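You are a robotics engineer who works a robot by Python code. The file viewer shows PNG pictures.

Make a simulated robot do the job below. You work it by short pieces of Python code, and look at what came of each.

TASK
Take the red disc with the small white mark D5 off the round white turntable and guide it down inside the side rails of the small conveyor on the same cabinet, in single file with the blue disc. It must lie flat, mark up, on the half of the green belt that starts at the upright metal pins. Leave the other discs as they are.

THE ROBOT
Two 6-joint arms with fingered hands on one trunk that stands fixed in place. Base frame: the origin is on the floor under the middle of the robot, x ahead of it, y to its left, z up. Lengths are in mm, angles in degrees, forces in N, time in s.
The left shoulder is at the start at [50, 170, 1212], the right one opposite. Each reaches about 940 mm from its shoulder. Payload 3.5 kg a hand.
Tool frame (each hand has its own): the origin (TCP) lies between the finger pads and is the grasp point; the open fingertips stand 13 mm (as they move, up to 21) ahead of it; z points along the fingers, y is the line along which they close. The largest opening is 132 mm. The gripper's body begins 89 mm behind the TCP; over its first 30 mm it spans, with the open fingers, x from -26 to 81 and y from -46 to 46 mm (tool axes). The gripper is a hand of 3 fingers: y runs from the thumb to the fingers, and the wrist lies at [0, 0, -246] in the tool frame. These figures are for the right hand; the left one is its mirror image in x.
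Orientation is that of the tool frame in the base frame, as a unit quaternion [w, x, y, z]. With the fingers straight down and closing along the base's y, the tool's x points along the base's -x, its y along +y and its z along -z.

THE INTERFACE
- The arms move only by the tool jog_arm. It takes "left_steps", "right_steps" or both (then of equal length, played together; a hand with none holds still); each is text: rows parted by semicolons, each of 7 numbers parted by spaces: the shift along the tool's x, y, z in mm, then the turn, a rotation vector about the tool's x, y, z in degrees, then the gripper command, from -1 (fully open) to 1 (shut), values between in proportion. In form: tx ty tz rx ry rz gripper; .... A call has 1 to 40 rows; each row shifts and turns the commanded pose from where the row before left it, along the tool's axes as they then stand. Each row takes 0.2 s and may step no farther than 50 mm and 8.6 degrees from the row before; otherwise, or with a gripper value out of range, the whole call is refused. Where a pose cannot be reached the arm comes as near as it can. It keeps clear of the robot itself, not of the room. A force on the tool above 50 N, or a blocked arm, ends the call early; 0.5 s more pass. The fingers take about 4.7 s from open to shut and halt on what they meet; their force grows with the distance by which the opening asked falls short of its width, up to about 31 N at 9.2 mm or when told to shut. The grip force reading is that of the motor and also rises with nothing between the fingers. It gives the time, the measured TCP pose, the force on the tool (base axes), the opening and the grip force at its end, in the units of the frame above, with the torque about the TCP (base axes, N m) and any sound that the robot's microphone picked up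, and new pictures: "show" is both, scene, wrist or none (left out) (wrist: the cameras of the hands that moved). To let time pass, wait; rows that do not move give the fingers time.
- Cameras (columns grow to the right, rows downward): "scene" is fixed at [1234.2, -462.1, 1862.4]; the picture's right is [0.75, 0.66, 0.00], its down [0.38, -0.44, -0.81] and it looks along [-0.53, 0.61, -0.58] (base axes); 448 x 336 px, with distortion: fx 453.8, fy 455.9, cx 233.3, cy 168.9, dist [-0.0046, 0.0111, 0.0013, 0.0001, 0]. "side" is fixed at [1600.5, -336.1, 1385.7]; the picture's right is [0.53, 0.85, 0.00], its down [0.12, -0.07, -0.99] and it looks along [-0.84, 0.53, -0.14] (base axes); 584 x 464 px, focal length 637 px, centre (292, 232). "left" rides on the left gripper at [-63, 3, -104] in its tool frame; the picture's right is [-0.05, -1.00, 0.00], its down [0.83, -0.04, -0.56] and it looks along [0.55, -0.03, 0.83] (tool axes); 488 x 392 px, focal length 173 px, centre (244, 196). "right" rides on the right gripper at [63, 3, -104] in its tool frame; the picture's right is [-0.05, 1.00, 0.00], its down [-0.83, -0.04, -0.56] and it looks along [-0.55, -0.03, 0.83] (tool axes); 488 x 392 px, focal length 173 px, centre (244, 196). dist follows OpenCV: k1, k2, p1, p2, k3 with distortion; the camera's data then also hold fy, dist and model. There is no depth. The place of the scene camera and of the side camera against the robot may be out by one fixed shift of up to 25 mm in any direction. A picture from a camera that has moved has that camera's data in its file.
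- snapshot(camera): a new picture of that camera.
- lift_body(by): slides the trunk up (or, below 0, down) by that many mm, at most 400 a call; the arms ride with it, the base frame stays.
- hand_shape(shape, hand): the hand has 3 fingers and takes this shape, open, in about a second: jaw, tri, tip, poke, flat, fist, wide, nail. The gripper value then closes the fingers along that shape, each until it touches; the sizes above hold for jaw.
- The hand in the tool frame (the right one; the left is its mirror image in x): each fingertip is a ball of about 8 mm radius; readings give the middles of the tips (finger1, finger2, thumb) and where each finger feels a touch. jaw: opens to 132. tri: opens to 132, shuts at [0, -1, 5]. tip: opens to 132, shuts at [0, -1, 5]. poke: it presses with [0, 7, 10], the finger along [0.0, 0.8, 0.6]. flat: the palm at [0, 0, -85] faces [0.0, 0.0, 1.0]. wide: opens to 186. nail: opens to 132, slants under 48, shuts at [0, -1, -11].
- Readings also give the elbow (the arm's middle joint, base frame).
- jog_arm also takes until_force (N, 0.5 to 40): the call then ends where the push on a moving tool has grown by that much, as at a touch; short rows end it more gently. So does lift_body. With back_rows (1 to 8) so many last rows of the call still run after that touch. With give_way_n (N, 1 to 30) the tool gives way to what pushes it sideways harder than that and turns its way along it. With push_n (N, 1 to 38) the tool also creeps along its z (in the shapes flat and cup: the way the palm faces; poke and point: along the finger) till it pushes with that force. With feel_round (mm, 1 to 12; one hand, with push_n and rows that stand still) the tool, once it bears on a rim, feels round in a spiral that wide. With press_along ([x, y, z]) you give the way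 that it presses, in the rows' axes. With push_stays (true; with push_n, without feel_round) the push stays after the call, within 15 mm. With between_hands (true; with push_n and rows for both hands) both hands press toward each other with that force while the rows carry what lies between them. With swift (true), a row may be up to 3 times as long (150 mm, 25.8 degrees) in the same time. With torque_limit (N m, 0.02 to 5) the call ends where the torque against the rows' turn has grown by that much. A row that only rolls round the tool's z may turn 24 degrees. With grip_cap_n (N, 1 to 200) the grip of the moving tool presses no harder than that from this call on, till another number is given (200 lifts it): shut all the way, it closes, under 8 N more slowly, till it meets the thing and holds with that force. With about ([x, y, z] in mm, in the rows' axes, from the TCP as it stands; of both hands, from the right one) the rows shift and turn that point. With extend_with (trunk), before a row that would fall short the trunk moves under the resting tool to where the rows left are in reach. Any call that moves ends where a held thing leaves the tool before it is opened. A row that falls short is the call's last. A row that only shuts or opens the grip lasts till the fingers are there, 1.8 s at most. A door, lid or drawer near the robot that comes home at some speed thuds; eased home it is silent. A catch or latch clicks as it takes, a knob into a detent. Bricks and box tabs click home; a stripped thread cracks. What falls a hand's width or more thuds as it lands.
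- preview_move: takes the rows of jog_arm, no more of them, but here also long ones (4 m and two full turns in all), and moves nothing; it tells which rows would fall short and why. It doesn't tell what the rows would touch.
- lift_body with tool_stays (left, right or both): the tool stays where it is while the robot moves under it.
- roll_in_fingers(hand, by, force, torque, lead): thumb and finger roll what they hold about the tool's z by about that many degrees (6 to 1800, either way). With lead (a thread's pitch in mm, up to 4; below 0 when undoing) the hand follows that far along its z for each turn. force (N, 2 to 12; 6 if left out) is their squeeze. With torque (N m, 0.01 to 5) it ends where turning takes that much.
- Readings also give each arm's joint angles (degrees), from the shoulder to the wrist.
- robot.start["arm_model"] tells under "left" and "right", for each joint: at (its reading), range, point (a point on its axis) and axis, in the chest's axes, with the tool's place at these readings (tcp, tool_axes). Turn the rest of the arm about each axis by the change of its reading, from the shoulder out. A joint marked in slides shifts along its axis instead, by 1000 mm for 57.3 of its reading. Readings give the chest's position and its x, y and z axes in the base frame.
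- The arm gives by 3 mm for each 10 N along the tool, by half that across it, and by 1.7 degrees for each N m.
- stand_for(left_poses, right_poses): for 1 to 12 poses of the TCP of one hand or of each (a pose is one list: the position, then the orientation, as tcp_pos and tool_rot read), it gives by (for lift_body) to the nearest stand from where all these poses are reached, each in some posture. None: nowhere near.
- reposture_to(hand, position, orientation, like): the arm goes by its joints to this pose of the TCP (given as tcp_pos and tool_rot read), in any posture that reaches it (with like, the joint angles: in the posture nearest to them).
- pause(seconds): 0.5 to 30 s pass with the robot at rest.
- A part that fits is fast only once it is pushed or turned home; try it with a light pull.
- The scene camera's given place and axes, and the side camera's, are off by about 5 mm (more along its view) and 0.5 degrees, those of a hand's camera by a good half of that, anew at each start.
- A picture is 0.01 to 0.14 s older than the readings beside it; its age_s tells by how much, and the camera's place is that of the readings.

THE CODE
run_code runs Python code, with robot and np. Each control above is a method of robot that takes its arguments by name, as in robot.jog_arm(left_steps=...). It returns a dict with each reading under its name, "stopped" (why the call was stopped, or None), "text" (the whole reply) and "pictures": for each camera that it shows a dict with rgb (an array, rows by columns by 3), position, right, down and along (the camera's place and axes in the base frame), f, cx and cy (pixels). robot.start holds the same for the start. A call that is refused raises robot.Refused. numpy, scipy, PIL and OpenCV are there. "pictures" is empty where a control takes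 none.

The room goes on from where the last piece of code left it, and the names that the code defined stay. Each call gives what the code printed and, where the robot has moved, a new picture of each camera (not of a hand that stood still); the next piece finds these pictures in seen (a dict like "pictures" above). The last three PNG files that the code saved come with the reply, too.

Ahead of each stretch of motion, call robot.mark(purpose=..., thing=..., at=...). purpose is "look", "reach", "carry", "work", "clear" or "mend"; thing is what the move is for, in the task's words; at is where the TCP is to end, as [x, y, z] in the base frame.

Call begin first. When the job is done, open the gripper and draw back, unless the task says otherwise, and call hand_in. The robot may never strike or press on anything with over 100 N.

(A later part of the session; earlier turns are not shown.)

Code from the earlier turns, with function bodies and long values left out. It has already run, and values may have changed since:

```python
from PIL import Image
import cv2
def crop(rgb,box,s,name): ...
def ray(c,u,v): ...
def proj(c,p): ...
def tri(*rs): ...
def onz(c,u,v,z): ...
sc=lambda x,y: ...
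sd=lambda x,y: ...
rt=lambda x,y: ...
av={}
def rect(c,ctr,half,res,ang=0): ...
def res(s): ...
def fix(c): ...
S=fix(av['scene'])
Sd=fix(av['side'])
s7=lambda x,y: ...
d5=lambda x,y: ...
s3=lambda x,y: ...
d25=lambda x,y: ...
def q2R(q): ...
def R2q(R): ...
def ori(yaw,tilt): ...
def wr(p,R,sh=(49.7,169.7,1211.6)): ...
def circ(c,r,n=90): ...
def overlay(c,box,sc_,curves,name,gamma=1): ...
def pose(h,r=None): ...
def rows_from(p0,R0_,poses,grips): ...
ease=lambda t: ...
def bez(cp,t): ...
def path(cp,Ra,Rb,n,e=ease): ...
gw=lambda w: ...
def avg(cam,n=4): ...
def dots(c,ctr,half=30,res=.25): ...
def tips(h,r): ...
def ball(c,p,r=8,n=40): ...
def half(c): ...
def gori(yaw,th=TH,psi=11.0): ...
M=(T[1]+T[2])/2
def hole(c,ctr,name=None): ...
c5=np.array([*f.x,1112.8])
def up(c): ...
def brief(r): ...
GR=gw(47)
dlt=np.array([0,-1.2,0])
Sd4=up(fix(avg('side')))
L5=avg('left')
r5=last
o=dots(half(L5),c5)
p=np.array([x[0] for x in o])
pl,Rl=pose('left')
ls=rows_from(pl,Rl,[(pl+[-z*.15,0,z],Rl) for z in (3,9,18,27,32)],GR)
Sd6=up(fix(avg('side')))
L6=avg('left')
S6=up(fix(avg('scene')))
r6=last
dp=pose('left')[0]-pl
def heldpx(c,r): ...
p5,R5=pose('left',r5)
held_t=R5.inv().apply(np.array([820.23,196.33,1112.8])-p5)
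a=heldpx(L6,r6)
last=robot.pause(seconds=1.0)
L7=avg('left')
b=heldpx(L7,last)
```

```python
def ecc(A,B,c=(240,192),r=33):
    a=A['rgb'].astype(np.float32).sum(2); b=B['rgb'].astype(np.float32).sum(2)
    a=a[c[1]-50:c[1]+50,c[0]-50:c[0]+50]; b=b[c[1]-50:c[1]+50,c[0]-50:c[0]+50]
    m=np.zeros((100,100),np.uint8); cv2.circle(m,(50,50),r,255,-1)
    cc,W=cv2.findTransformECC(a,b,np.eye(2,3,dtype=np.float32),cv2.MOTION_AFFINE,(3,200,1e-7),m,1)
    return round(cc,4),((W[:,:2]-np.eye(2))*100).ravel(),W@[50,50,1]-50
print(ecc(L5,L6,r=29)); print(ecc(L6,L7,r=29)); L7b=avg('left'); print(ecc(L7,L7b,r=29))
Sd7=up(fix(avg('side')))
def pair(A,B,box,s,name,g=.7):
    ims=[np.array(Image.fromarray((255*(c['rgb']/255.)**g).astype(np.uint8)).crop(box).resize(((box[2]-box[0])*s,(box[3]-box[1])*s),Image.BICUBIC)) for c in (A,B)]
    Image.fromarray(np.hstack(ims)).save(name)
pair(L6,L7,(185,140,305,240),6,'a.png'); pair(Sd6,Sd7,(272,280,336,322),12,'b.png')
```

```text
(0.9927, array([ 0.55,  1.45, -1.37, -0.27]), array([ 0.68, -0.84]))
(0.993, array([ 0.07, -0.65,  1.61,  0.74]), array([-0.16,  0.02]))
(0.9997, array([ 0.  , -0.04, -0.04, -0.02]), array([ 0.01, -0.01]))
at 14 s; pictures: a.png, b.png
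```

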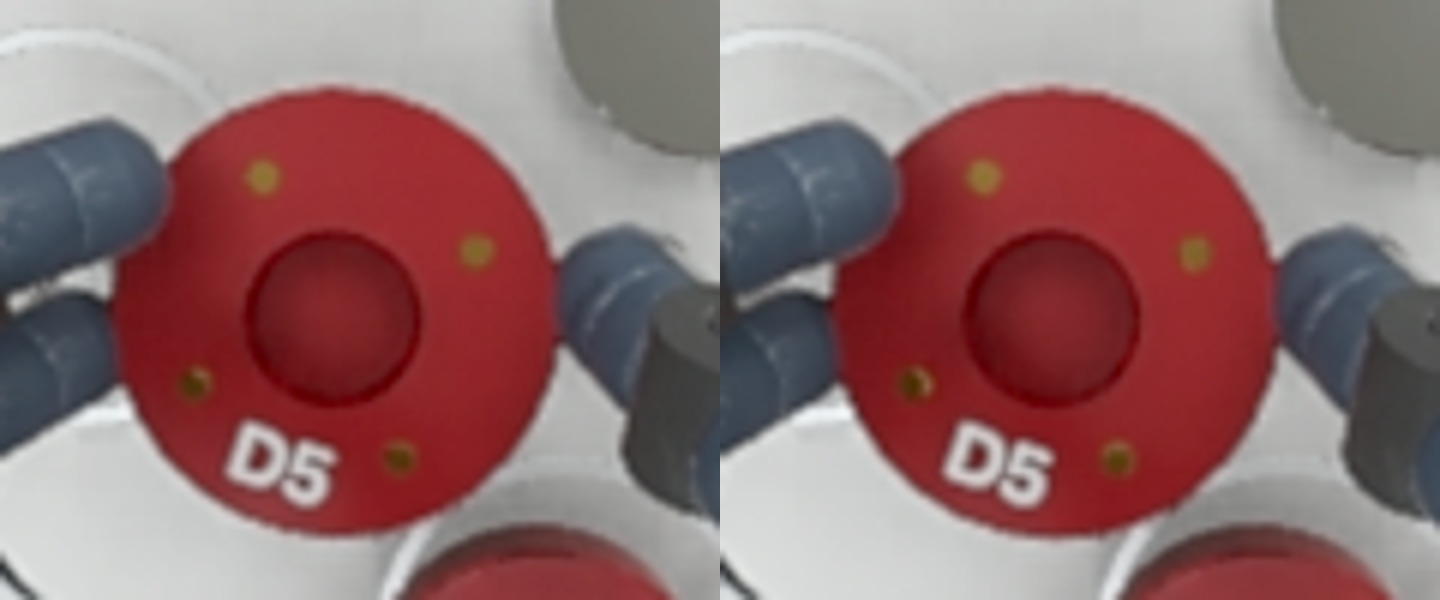

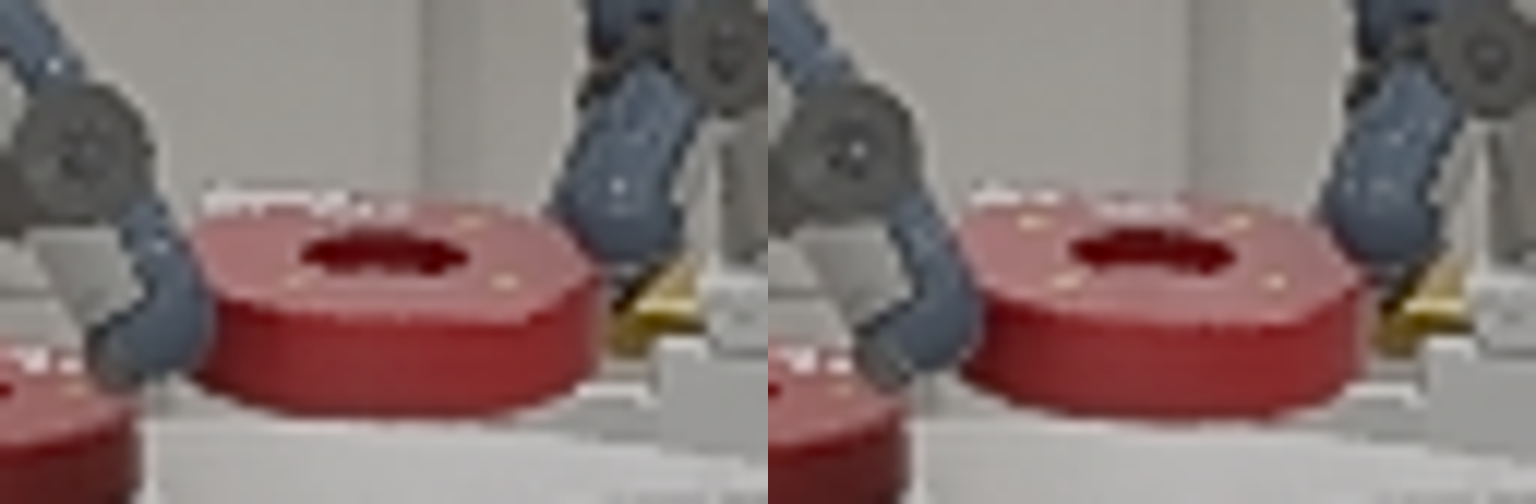

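```python
GR=gw(38)
last=robot.jog_arm(left_steps='; '.join(['0 0 0 0 0 0 %.3f'%GR]*2),grip_cap_n=7,show='wrist'); brief(last)
L8=avg('left'); Sd8=up(fix(avg('side'))); r8=last
print(ecc(L7,L8,r=29))
pair(L7,L8,(185,140,305,240),6,'a.png'); pair(Sd7,Sd8,(272,280,336,322),12,'b.png')
```

```text
t: 14.9
left_tcp_pos: [818.2, 190.8, 1148.5]
left_tool_rot: [0.209, 0.072, 0.975, 0.022]
left_force: [-0.5, 0.6, -0.2]
left_mean force: [-0.01, 0.34, -0.4]
left_wrist_torque: [-0.02, 0.0, -0.02]
left_grip_width: 46.8
left_gripper_force: 6.7
left_shape: jaw
left_fingertips: [[-11.0, 26.3, 4.8], [12.2, 34.1, 6.0], [0.3, -33.1, 4.0]]
left_touch: [[-7.0, 25.0, 11.7], [10.2, 28.1, 6.4], [0.5, -27.1, 3.5]]
left_joint angles: [1.6, 103.7, 0.0, 15.3, -0.1, -79.4, 80.0]
left_elbow: [620.8, 188.5, 1352.0]
left joints allow a turn about the tool's z of: [250.0, -90.0]
(0.996, array([ 0.3 , -0.09,  0.21, -0.2 ]), array([-0.11, -0.02]))
at 15 s; pictures: scene, side, a.png, b.png
```

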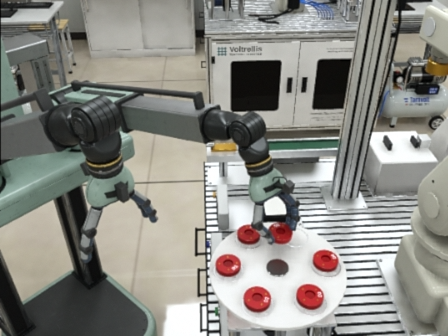

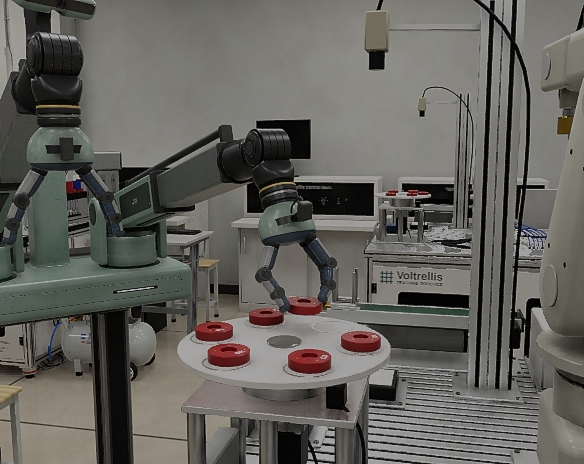

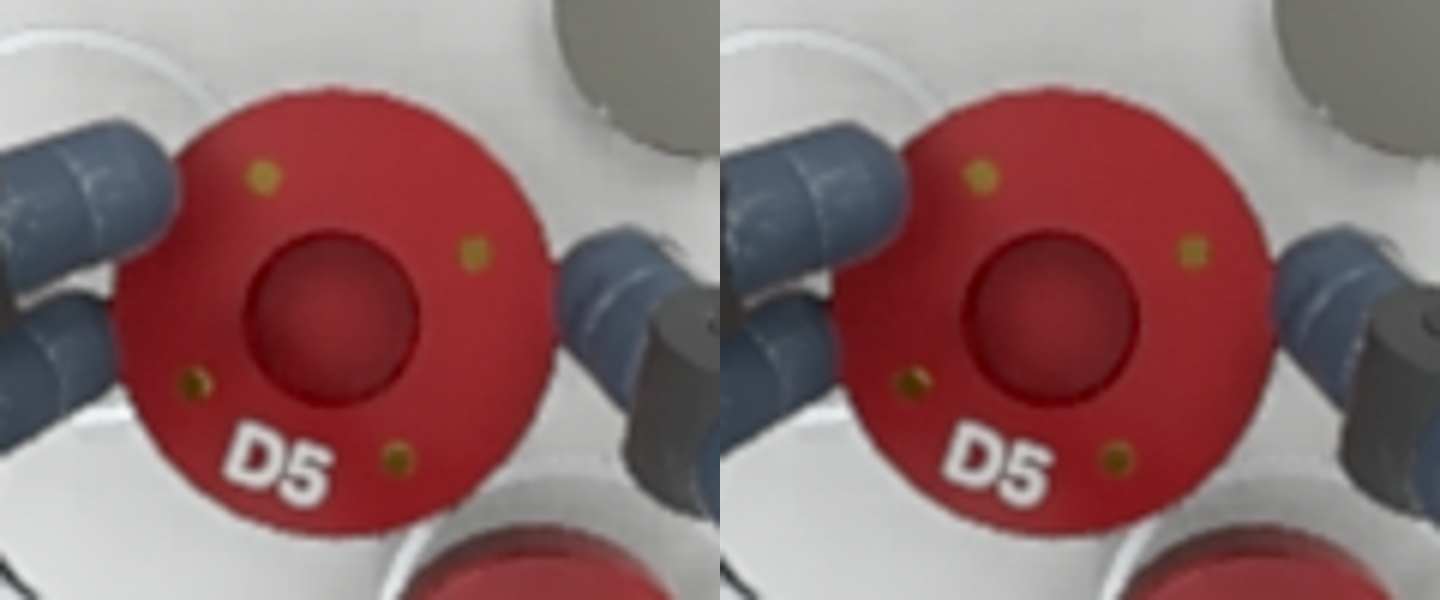

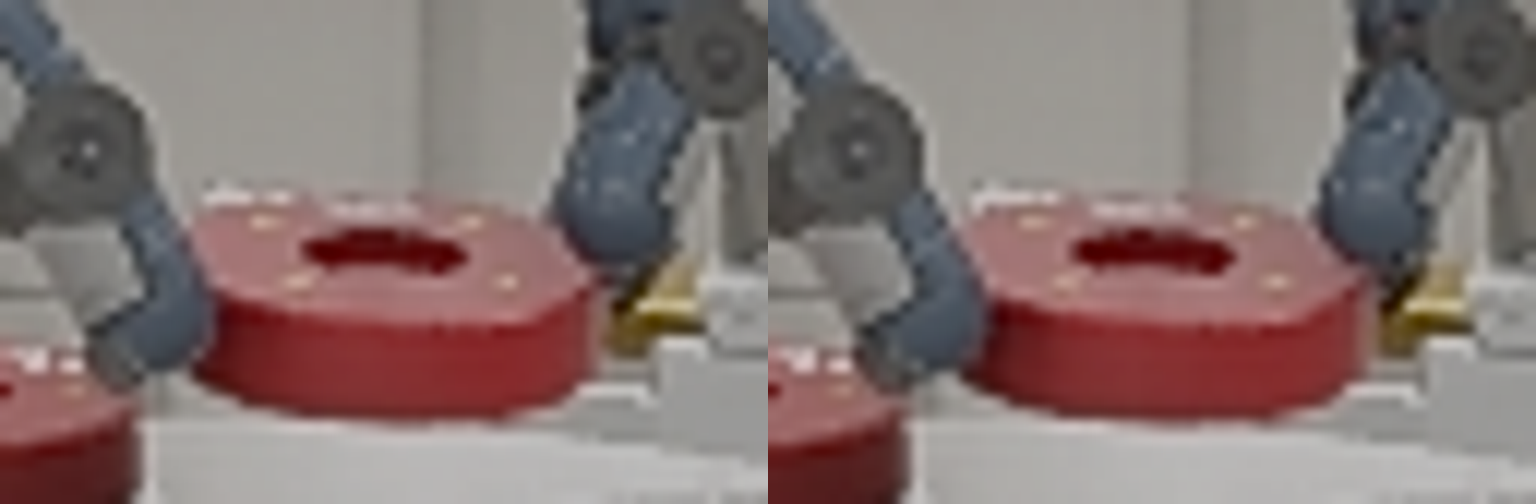

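```python
pl,Rl=pose('left')
RP=gori(-35,26,10.3); tgt=np.array([470,702,1030.])-RP.apply(M)
cp=[pl,pl+[-110,170,8],tgt+[95,-120,75],tgt]
PL=path(cp,Rl,RP,23)
prev=pl
for p,R in PL: print(p,wr(p,R)[1].round(0),np.linalg.norm(p-prev).round(0)); prev=p
ls=rows_from(pl,Rl,PL,GR)
pv=robot.preview_move(left_steps=ls)['text']; print(pv)
if 'every row' in pv:
    robot.mark(purpose='carry',thing='red disc with the mark D5',at=tgt.tolist())
    last=robot.jog_arm(left_steps=ls,show='wrist'); brief(last); r9=last
    L9=avg('left'); Sd9=up(fix(avg('side'))); S9=up(fix(avg('scene')))
    crop(L9['rgb'],(0,0,488,392),3,'a.png')
    overlay(Sd9,(320,230,480,350),8,[(ball(Sd9,t,n=20),'yellow') for t in tips('left',last)],'b.png',.6)
    overlay(S9,(220,80,350,170),10,[(ball(S9,t,n=20),'yellow') for t in tips('left',last)],'c.png',.8)
```

```text
[ 816.38  193.61 1148.63] 685.0 3.0
[ 811.11  201.76 1148.94] 680.0 10.0
[ 802.63  214.87 1149.28] 673.0 16.0
[ 791.19  232.58 1149.43] 663.0 21.0
[ 777.    254.52 1149.14] 652.0 26.0
[ 760.34  280.27 1148.18] 641.0 31.0
[ 741.49  309.35 1146.34] 629.0 35.0
[ 720.81  341.16 1143.45] 619.0 38.0
[ 698.69  375.06 1139.39] 611.0 41.0
[ 675.56  410.3  1134.1 ] 605.0 42.0
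[ 651.9   446.1  1127.61] 603.0 43.0
[ 628.18  481.66 1120.  ] 604.0 43.0
[ 604.9   516.19 1111.42] 609.0 43.0
[ 582.5   548.99 1102.08] 616.0 41.0
[ 561.43  579.41 1092.24] 624.0 38.0
[ 542.03  606.93 1082.22] 634.0 35.0
[ 524.64  631.18 1072.36] 645.0 31.0
[ 509.49  651.88 1063.02] 655.0 27.0
[ 496.78  668.9  1054.57] 664.0 23.0
[ 486.65  682.21 1047.41] 671.0 18.0
[ 479.23  691.79 1041.89] 677.0 13.0
[ 474.65  697.62 1038.36] 680.0 8.0
[ 473.08  699.61 1037.13] 682.0 3.0
every row is in reach
left fingertips at the last pose, as now bent (base frame): [[501.0, 710.0, 1042.0], [492.0, 731.0, 1031.0], [452.0, 676.0, 1032.0]]
t: 20.4
left_tcp_pos: [473.6, 701.7, 1038.6]
left_tool_rot: [0.218, 0.374, 0.9, -0.045]
left_force: [-0.5, -0.3, -1.3]
left_wrist_torque: [-0.04, 0.04, 0.04]
left_grip_width: 46.9
left_gripper_force: 6.8
left_shape: jaw
left_fingertips: [[-11.0, 26.3, 4.8], [12.2, 34.1, 6.0], [0.3, -33.1, 4.0]]
left_touch: [[-7.5, 24.4, 11.7], [10.6, 28.1, 5.9], [1.3, -27.6, 4.2]]
left_joint angles: [60.5, 94.2, 0.0, 14.9, 25.9, -95.8, -13.3]
left_elbow: [333.9, 673.9, 1254.6]
left joints allow a turn about the tool's z of: [150.0, -180.0]
at 20 s; pictures: scene, left, side, a.png, b.png, c.png
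```

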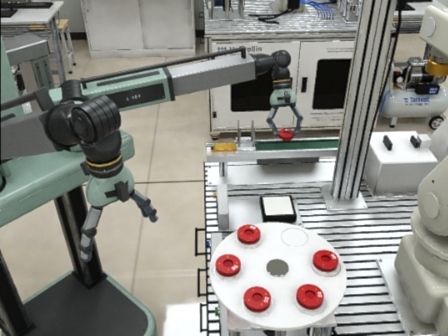

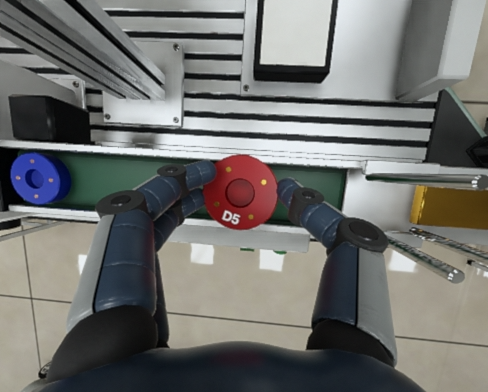

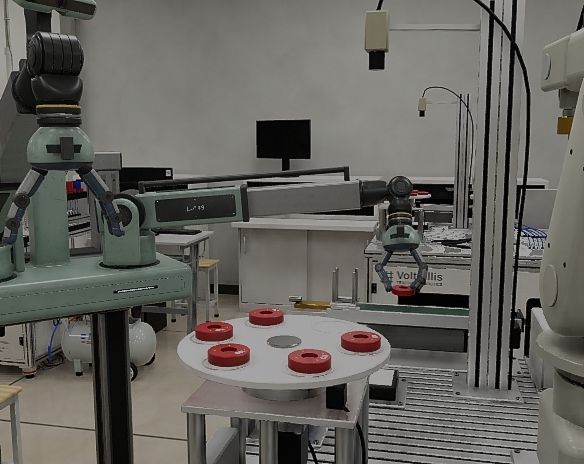

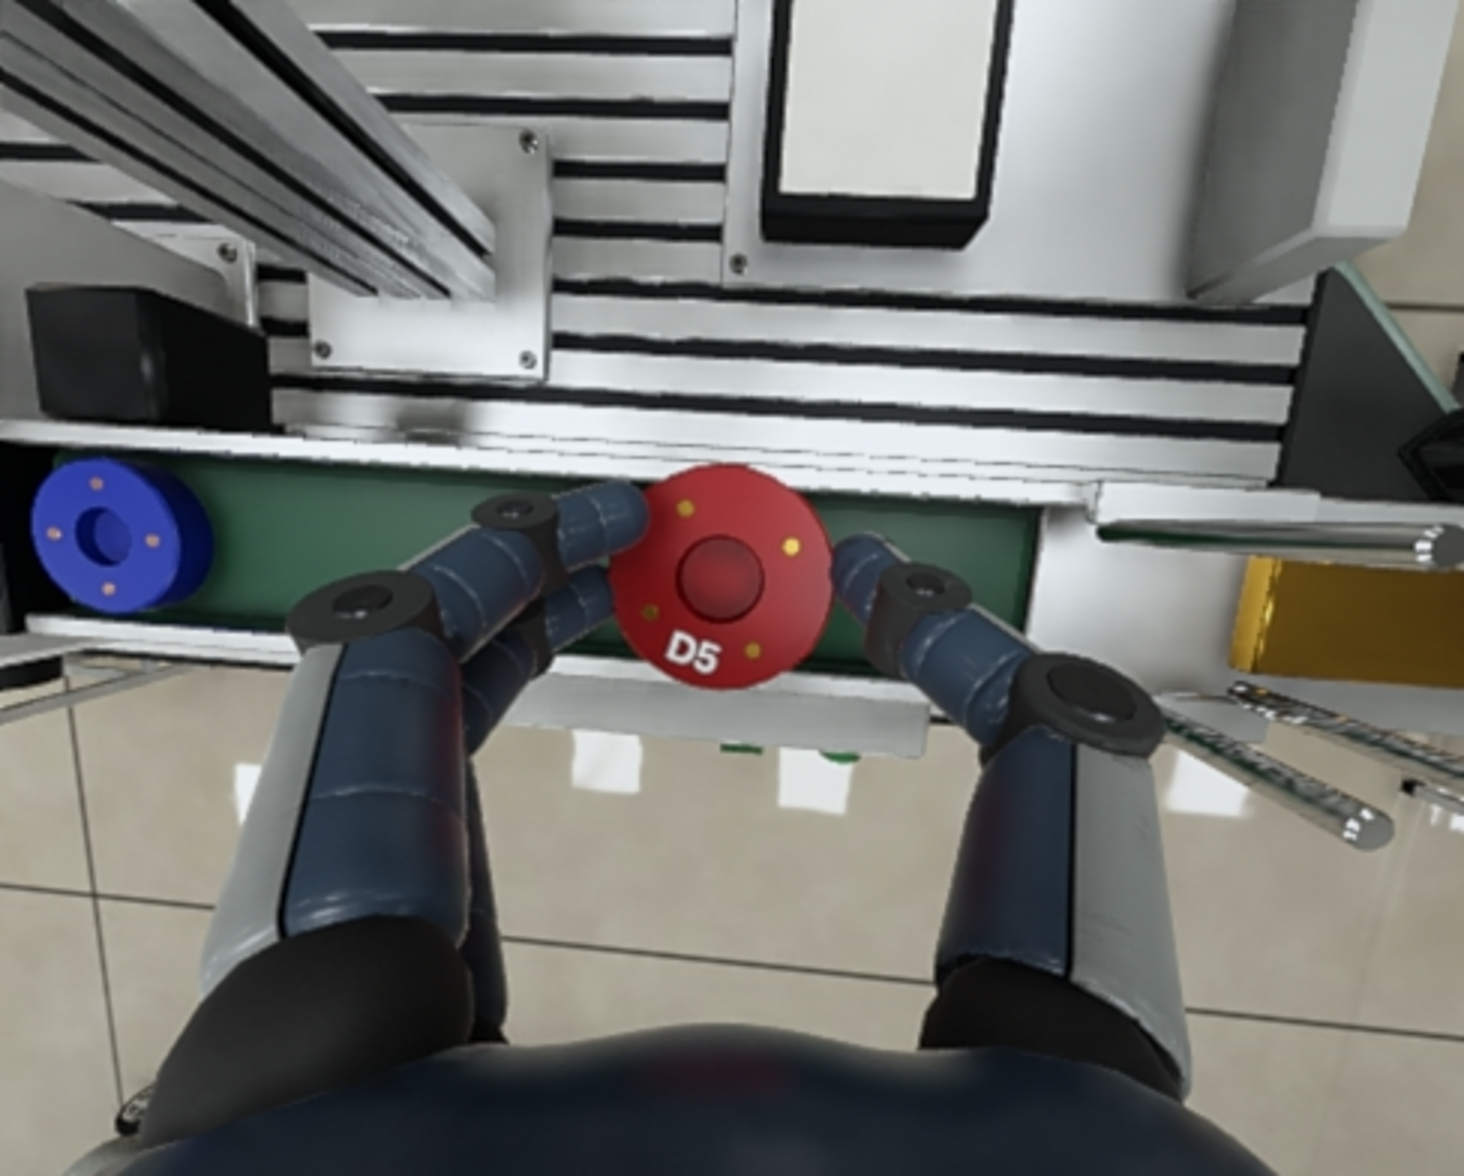

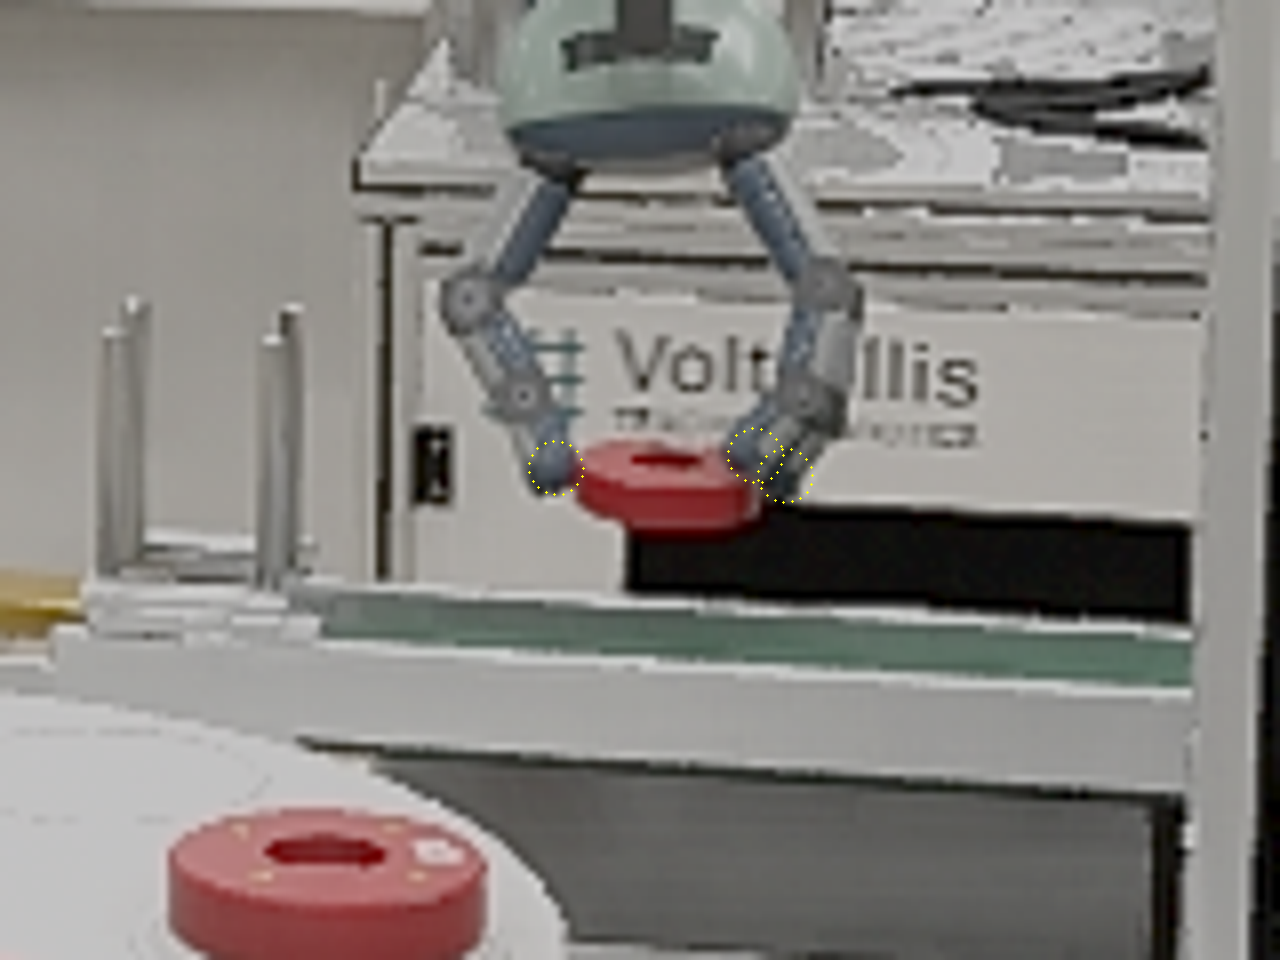

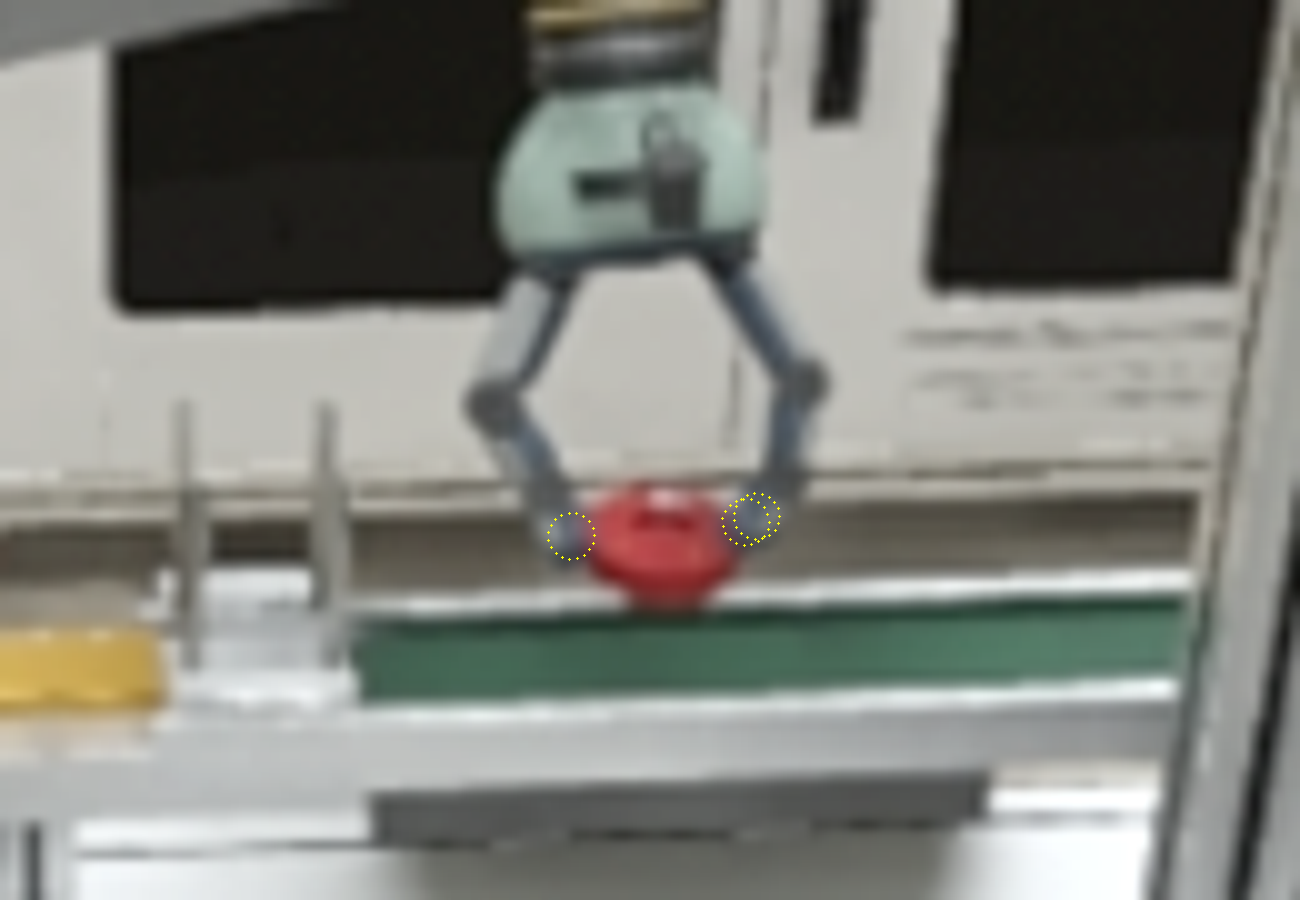

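```python
def edge(c,u,v0,v1,sign):
    col=c['rgb'][:,u,0].astype(float); g=np.diff(col)*sign
    j=v0+np.argmax(g[v0:v1]); w=np.clip(g[j-2:j+3],0,None); return (w*(np.arange(j-2,j+3)+.5)).sum()/w.sum()
H=half(L9)
near=[(u,edge(H,u,int(150+u*.055)-4,int(150+u*.055)+5,-1)) for u in [*range(55,180,8),*range(275,340,6)]]
far=[(u,edge(H,u,int(204+u*.074)-4,int(204+u*.074)+5,1)) for u in [*range(20,92,6),*range(188,208,4),*range(272,294,4)]]
Sd0=up(Sd); S0=up(S)
sn=[(u,edge(Sd0,u,int(309.5+(u-360)*.058)-2,int(309.5+(u-360)*.058)+3,1)) for u in range(370,462,2)]
sf=[(u,edge(Sd0,u,int(303+(u-360)*.056)-2,int(303+(u-360)*.056)+3,-1)) for u in range(370,462,2)]
def line(c,uv,z):
    p=np.array([onz(c,u,v,z) for u,v in uv]); return p
al=np.radians(45); ea=np.array([np.cos(al),np.sin(al),0]); eb=np.array([-np.sin(al),np.cos(al),0]); O=np.array([470,702,0.])
def fitl(p):
    k=np.polyfit((p-O)@ea,(p-O)@eb,1); return np.array([k[1],np.degrees(k[0]),np.std(np.polyval(k,(p-O)@ea)-(p-O)@eb)])
for z in (978,980,982,984):
    print(z,'hand',fitl(line(H,near,z)),fitl(line(H,far,z)),'side',fitl(line(Sd0,sn,z)),fitl(line(Sd0,sf,z)))
bl=[s3(96,484),s3(152,541),s3(109,589),s3(55,534)]
for z in (978,982,986):
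    p=line(H,bl,z); print('blue',p.mean(0),np.linalg.norm(p-p.mean(0),axis=1),(p.mean(0)-O)@ea,(p.mean(0)-O)@eb)
pl,Rl=pose('left'); hc=pl+Rl.apply(held_t)
o=dots(H,hc); p=np.array([x[0] for x in o]); print('held',p.mean(0),np.linalg.norm(p-p.mean(0),axis=1),(p.mean(0)-O)@ea,(p.mean(0)-O)@eb)
print('belt ends',(onz(H,*s3(1035,580),972)-O)@ea,(onz(H,*s3(55,455),972)-O)@ea)
print(ecc(L8,L9,r=29))
Image.fromarray((255*(rect(H,[520,752,982],230,.3,45)[560:980]/255.)**.7).astype(np.uint8)).save('a.png')
```

```text
978 hand [-22.87   0.03   0.13] [42.22  0.21  0.2 ] side [-14.79   0.13   1.69] [44.82  0.06  2.08]
980 hand [-22.76   0.03   0.13] [41.6   0.21  0.19] side [-22.29   0.13   1.68] [37.03  0.06  2.07]
982 hand [-22.66   0.03   0.13] [40.98  0.21  0.19] side [-29.78   0.13   1.67] [29.24  0.06  2.06]
984 hand [-22.56   0.03   0.13] [40.36  0.21  0.19] side [-37.27   0.13   1.67] [21.45  0.06  2.05]
blue [633.57 880.82 978.  ] [19.67 19.56 19.6  19.3 ] 242.10554793014182 10.781882025326034
blue [630.1  876.58 982.  ] [19.23 19.12 19.17 18.87] 236.6541432713791 10.240518193697621
blue [626.63 872.34 986.  ] [18.8  18.69 18.74 18.44] 231.20273861261632 9.699154362069432
held [ 471.69  708.07 1033.55] [19.13 19.18 19.28 19.12] 5.492795019372895 3.0977926173793975
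belt ends -100.69325047377619 266.0807682160825
(0.8691, array([-2.03, -0.59,  1.08,  0.93]), array([-0.27,  0.06]))
at 20 s; pictures: a.png
```

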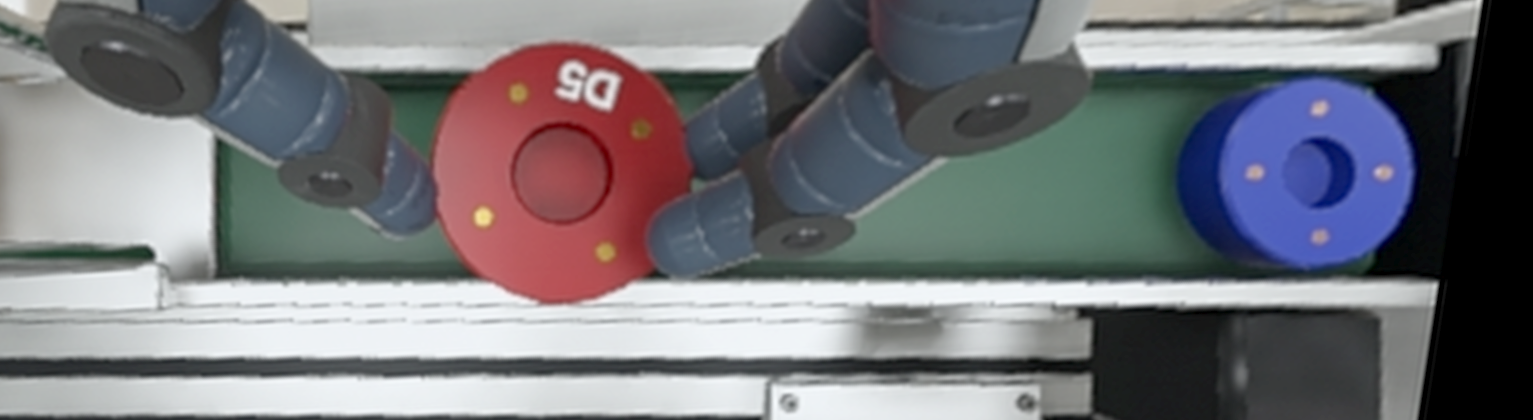

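```python
pl,Rl=pose('left'); tgt=pl+6.3*eb+[0,0,-36]
PL=path([pl,pl+6.3*eb+[0,0,-14],tgt],Rl,Rl,6)
robot.mark(purpose='carry',thing='red disc with the mark D5',at=(tgt+[0,0,-16]).tolist())
last=robot.jog_arm(left_steps=rows_from(pl,Rl,PL,GR),show='wrist'); brief(last); r10=last
L10=avg('left'); H2=half(L10)
def railpts(c,b,sign,As):
    out=[]
    for a in As:
        u,v=proj(c,O+a*ea+b*eb+[0,0,980]); u=int(round(u)); v=int(round(v))
        if 0<=u<488: out.append((u,edge(c,u,v-4,v+4,sign)))
    return out
n2=railpts(H2,-22.7,-1,[*range(-90,-45,6),*range(90,170,8)]); f2=railpts(H2,41.6,1,[*range(135,185,5),-20,-24,28,32])
for z in (977,980,983): print(z,fitl(line(H,near,z)),fitl(line(H,far,z)),'|',fitl(line(H2,n2,z)),fitl(line(H2,f2,z)))
pl,Rl=pose('left'); hc=pl+Rl.apply(held_t)
o=dots(H2,hc); p=np.array([x[0] for x in o]); print('held',p.mean(0),np.linalg.norm(p-p.mean(0),axis=1),(p.mean(0)-O)@ea,(p.mean(0)-O)@eb)
overlay(H2,(0,120,400,280),3.8,[(line(H2,n2,980),'red'),(line(H2,f2,980),'red')],'a.png',.8)
```

```text
t: 22.0
left_tcp_pos: [468.5, 704.6, 1002.2]
left_tool_rot: [0.219, 0.374, 0.9, -0.045]
left_force: [0.3, 0.0, -0.4]
left_wrist_torque: [-0.02, 0.01, -0.03]
left_grip_width: 46.9
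left_gripper_force: 7.0
left_shape: jaw
left_fingertips: [[-11.0, 26.3, 4.8], [12.2, 34.1, 6.0], [0.3, -33.1, 4.0]]
left_touch: [[-7.0, 25.0, 11.9], [9.9, 27.4, 6.6], [0.5, -27.3, 3.4]]
left_joint angles: [60.9, 91.2, 0.0, 14.9, 25.8, -93.3, -15.0]
left_elbow: [331.2, 674.4, 1222.6]
left joints allow a turn about the tool's z of: [150.0, -180.0]
977 [-22.92   0.03   0.13] [42.53  0.21  0.2 ] | [-24.61   0.05   0.2 ] [41.37  0.29  0.09]
980 [-22.76   0.03   0.13] [41.6   0.21  0.19] | [-24.29   0.05   0.19] [40.34  0.29  0.09]
983 [-22.61   0.03   0.13] [40.67  0.21  0.19] | [-23.97   0.05   0.19] [39.3   0.29  0.09]
held [467.76 710.47 997.14] [19.29 19.33 19.45 19.27] 4.399745438954711 7.57178271154032
at 22 s; pictures: scene, left, side, a.png
```

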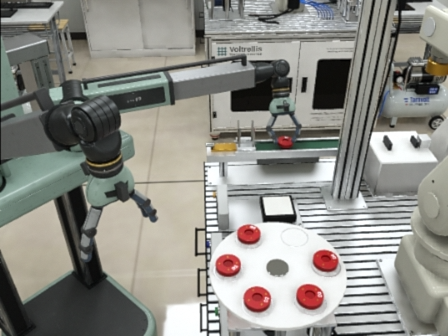

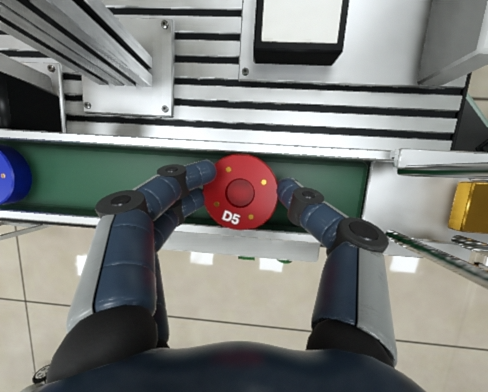

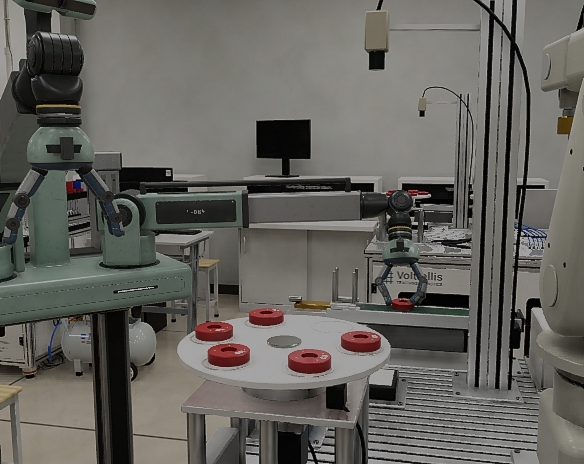

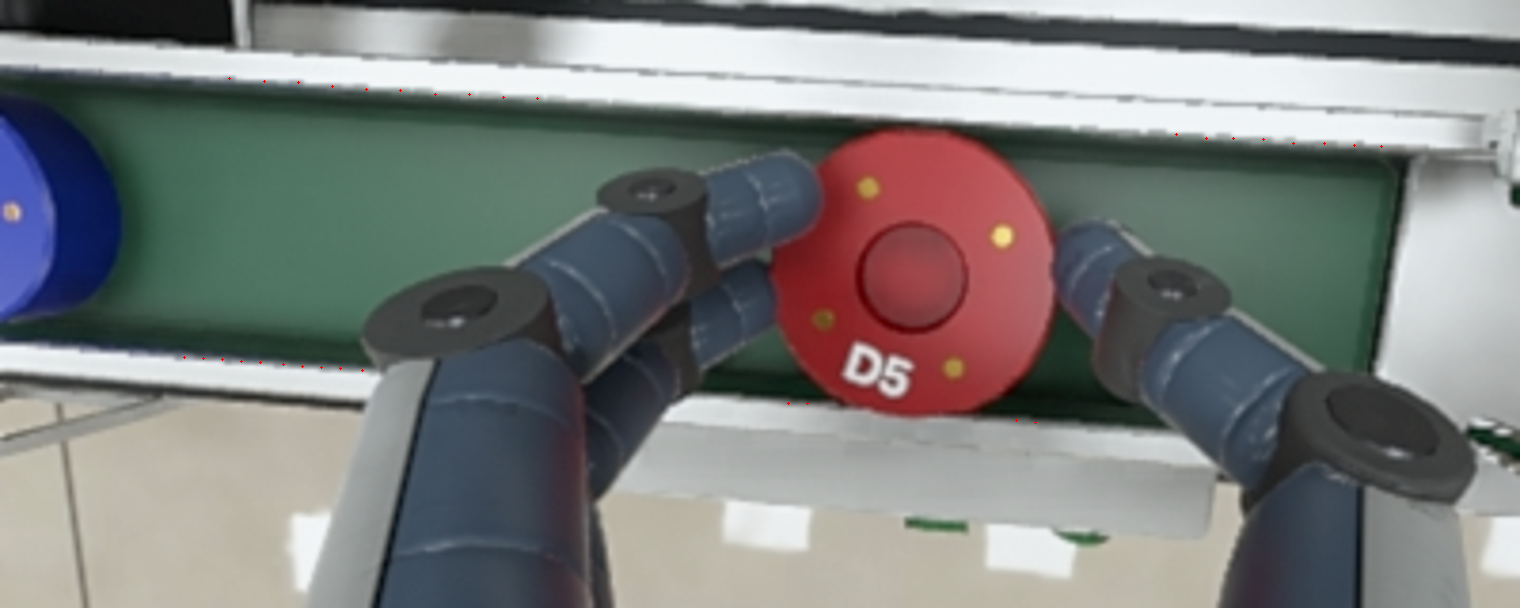

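```python
pl,Rl=pose('left')
zs=np.cumsum([3,3,3,2.5]+[1.1]*9)
PL=[(pl+0.4*eb+[0,0,-z],Rl) for z in zs]
last=robot.jog_arm(left_steps=rows_from(pl,Rl,PL,GR),until_force=2.0,show='wrist'); brief(last); print(last['stopped']); r11=last
L11=avg('left'); H3=half(L11)
n3=railpts(H3,-24,-1,[*range(-90,-45,6),*range(90,150,8)]); f3=railpts(H3,40.5,1,[*range(120,160,5),-20,-24,22,26])
print(fitl(line(H3,n3,980)),fitl(line(H3,f3,980)))
pl,Rl=pose('left'); hc=pl+Rl.apply(held_t)
o=dots(H3,hc); p=np.array([x[0] for x in o]); print('held',p.mean(0),np.linalg.norm(p-p.mean(0),axis=1),(p.mean(0)-O)@ea,(p.mean(0)-O)@eb)
overlay(H3,(0,120,400,280),3.8,[],'a.png',.8)
Sd11=up(fix(avg('side'))); overlay(Sd11,(340,260,470,345),10,[],'b.png',.6)
```

```text
t: 24.6
left_tcp_pos: [470.1, 704.2, 988.4]
left_tool_rot: [0.219, 0.374, 0.9, -0.044]
left_force: [0.8, -0.6, 1.5]
left_wrist_torque: [0.03, -0.04, -0.03]
left_grip_width: 47.0
left_gripper_force: 7.6
left_shape: jaw
left_fingertips: [[-11.0, 26.3, 4.8], [12.2, 34.1, 6.0], [0.3, -33.1, 4.0]]
left_touch: [[-8.0, 25.0, 11.1], [9.7, 28.0, 6.1], [1.0, -27.2, 4.0]]
left_joint angles: [61.0, 89.9, 0.0, 14.9, 25.8, -92.1, -15.6]
left_elbow: [330.3, 675.6, 1211.2]
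left joints allow a turn about the tool's z of: [150.0, -180.0]
stopped in row 10 (left hand): the force on the tool changed by as much as was asked; the commanded pose now lies on the row's line, as far along as the tool got
stopped in row 10 (left hand): the force on the tool changed by as much as was asked; the commanded pose now lies on the row's line, as far along as the tool got
[-23.28  -0.01   0.25] [41.03  0.32  0.13]
held [466.69 710.68 983.35] [19.09 19.18 19.22 19.09] 3.7951298028617075 8.482428508138963
at 25 s; pictures: scene, left, side, a.png, b.png
```

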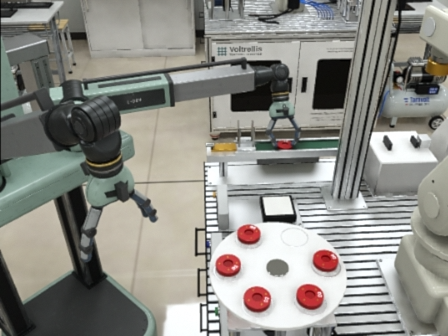

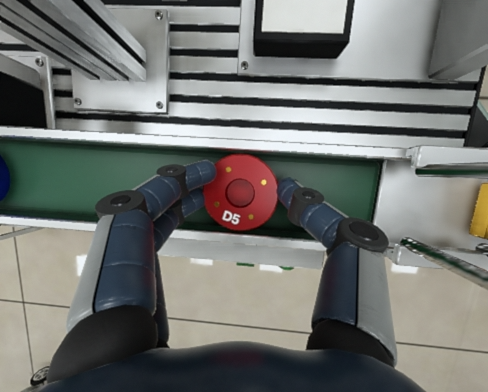

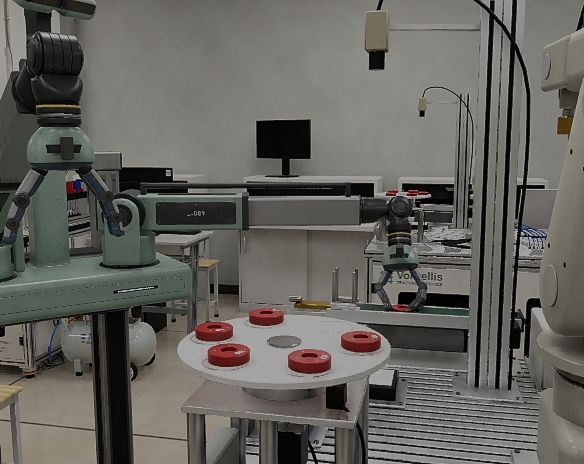

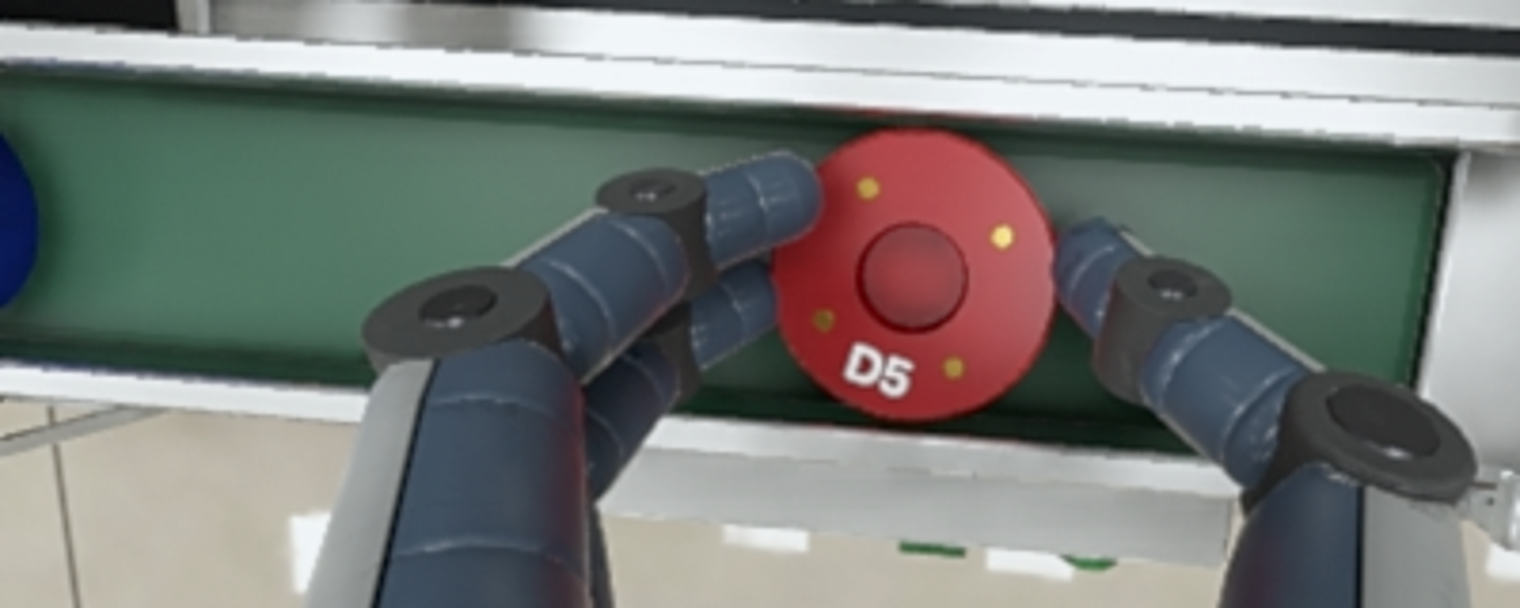

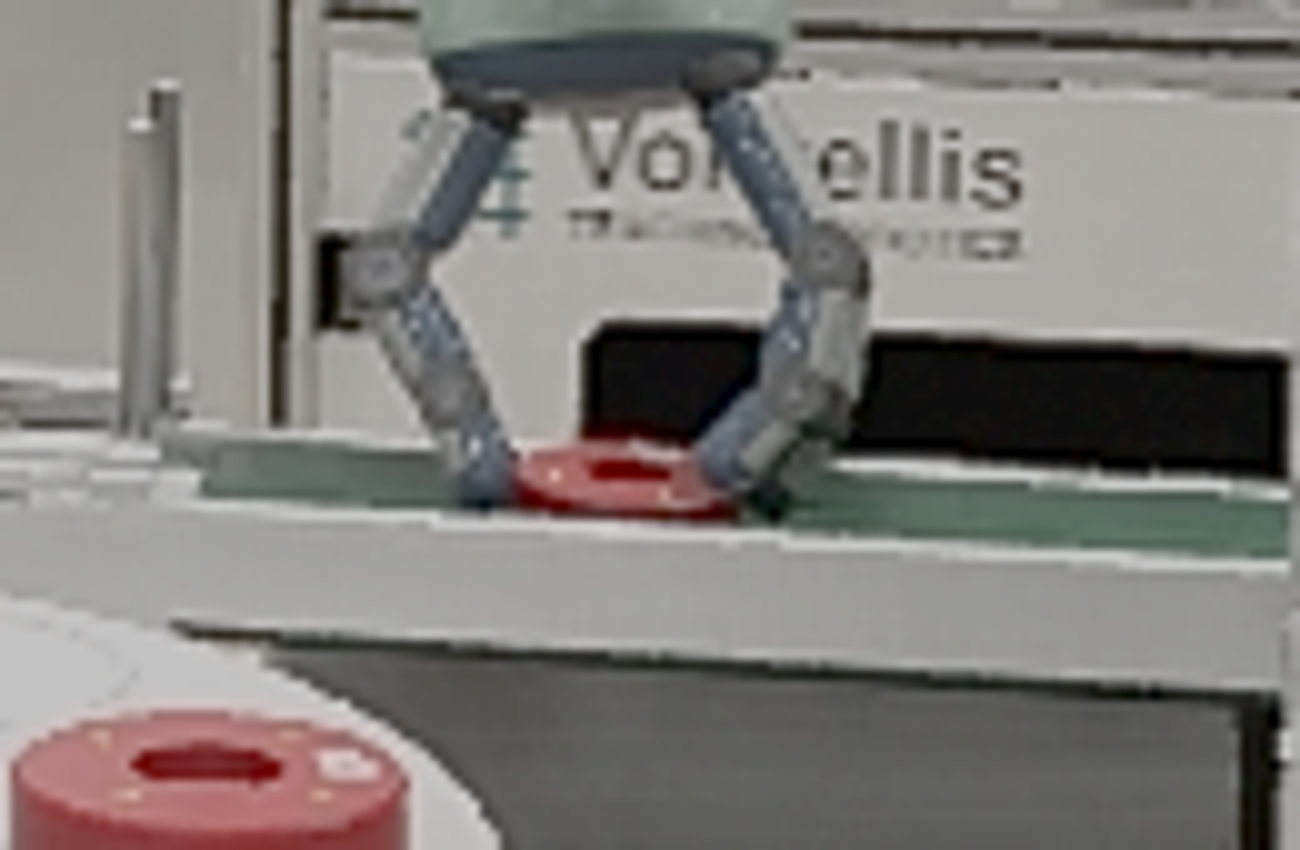

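```python
pl,Rl=pose('left'); tgt=pl+[0,0,110]
robot.mark(purpose='clear',thing='red disc with the mark D5',at=tgt.tolist())
last=robot.jog_arm(left_steps='0 0 0 0 0 0 %.3f'%gw(70),show='wrist'); brief(last)
if last['left_grip_width']>63:
    PL=path([pl,tgt],Rl,Rl,9)
    last=robot.jog_arm(left_steps=rows_from(pl,Rl,PL,[gw(70)]*3+[gw(90)]*6),show='wrist'); brief(last)
L12=avg('left'); H4=half(L12)
o=dots(H4,[467,711,982]); p=np.array([x[0] for x in o]); print('D5',p.mean(0),np.linalg.norm(p-p.mean(0),axis=1),(p.mean(0)-O)@ea,(p.mean(0)-O)@eb)
crop(L12['rgb'],(40,110,400,270),4,'a.png')
Sd12=up(fix(avg('side'))); overlay(Sd12,(340,260,470,345),10,[],'b.png',.6)
S12=avg('scene'); pair(av['scene'],S12,(205,120,355,336),5,'c.png',1)
```

```text
t: 26.1
left_tcp_pos: [469.9, 704.3, 988.5]
left_tool_rot: [0.218, 0.374, 0.9, -0.046]
left_force: [-1.0, 0.1, 0.1]
left_mean force: [-0.18, 0.0, 0.96]
left_wrist_torque: [-0.03, 0.04, 0.01]
left_grip_width: 71.5
left_gripper_force: 0.0
left_shape: jaw
left_fingertips: [[-12.3, 42.9, 3.8], [11.7, 43.4, 4.8], [-0.1, -45.3, 3.9]]
left_touch: [-, -, [4.6, -51.0, 13.6]]
left_joint angles: [60.9, 89.9, 0.0, 14.9, 25.7, -92.3, -15.5]
left_elbow: [334.0, 676.2, 1210.3]
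left joints allow a turn about the tool's z of: [150.0, -180.0]
t: 28.4
left_tcp_pos: [469.1, 705.5, 1098.1]
left_tool_rot: [0.218, 0.374, 0.9, -0.045]
left_force: [-0.3, -0.2, -0.4]
left_wrist_torque: [0.01, -0.02, 0.03]
left_grip_width: 89.2
left_gripper_force: 0.1
left_shape: jaw
left_fingertips: [[-12.0, 53.8, 5.7], [12.0, 53.1, 5.0], [0.6, -53.2, 3.7]]
left_joint angles: [60.9, 99.1, 0.0, 15.5, 26.1, -100.4, -11.6]
left_elbow: [333.6, 678.7, 1307.4]
left joints allow a turn about the tool's z of: [160.0, -180.0]
D5 [468.04 710.96 982.  ] [19.24 19.21 19.18 19.24] 4.952051498059241 7.720737643674565
at 28 s; pictures: scene, left, side, a.png, b.png, c.png
```

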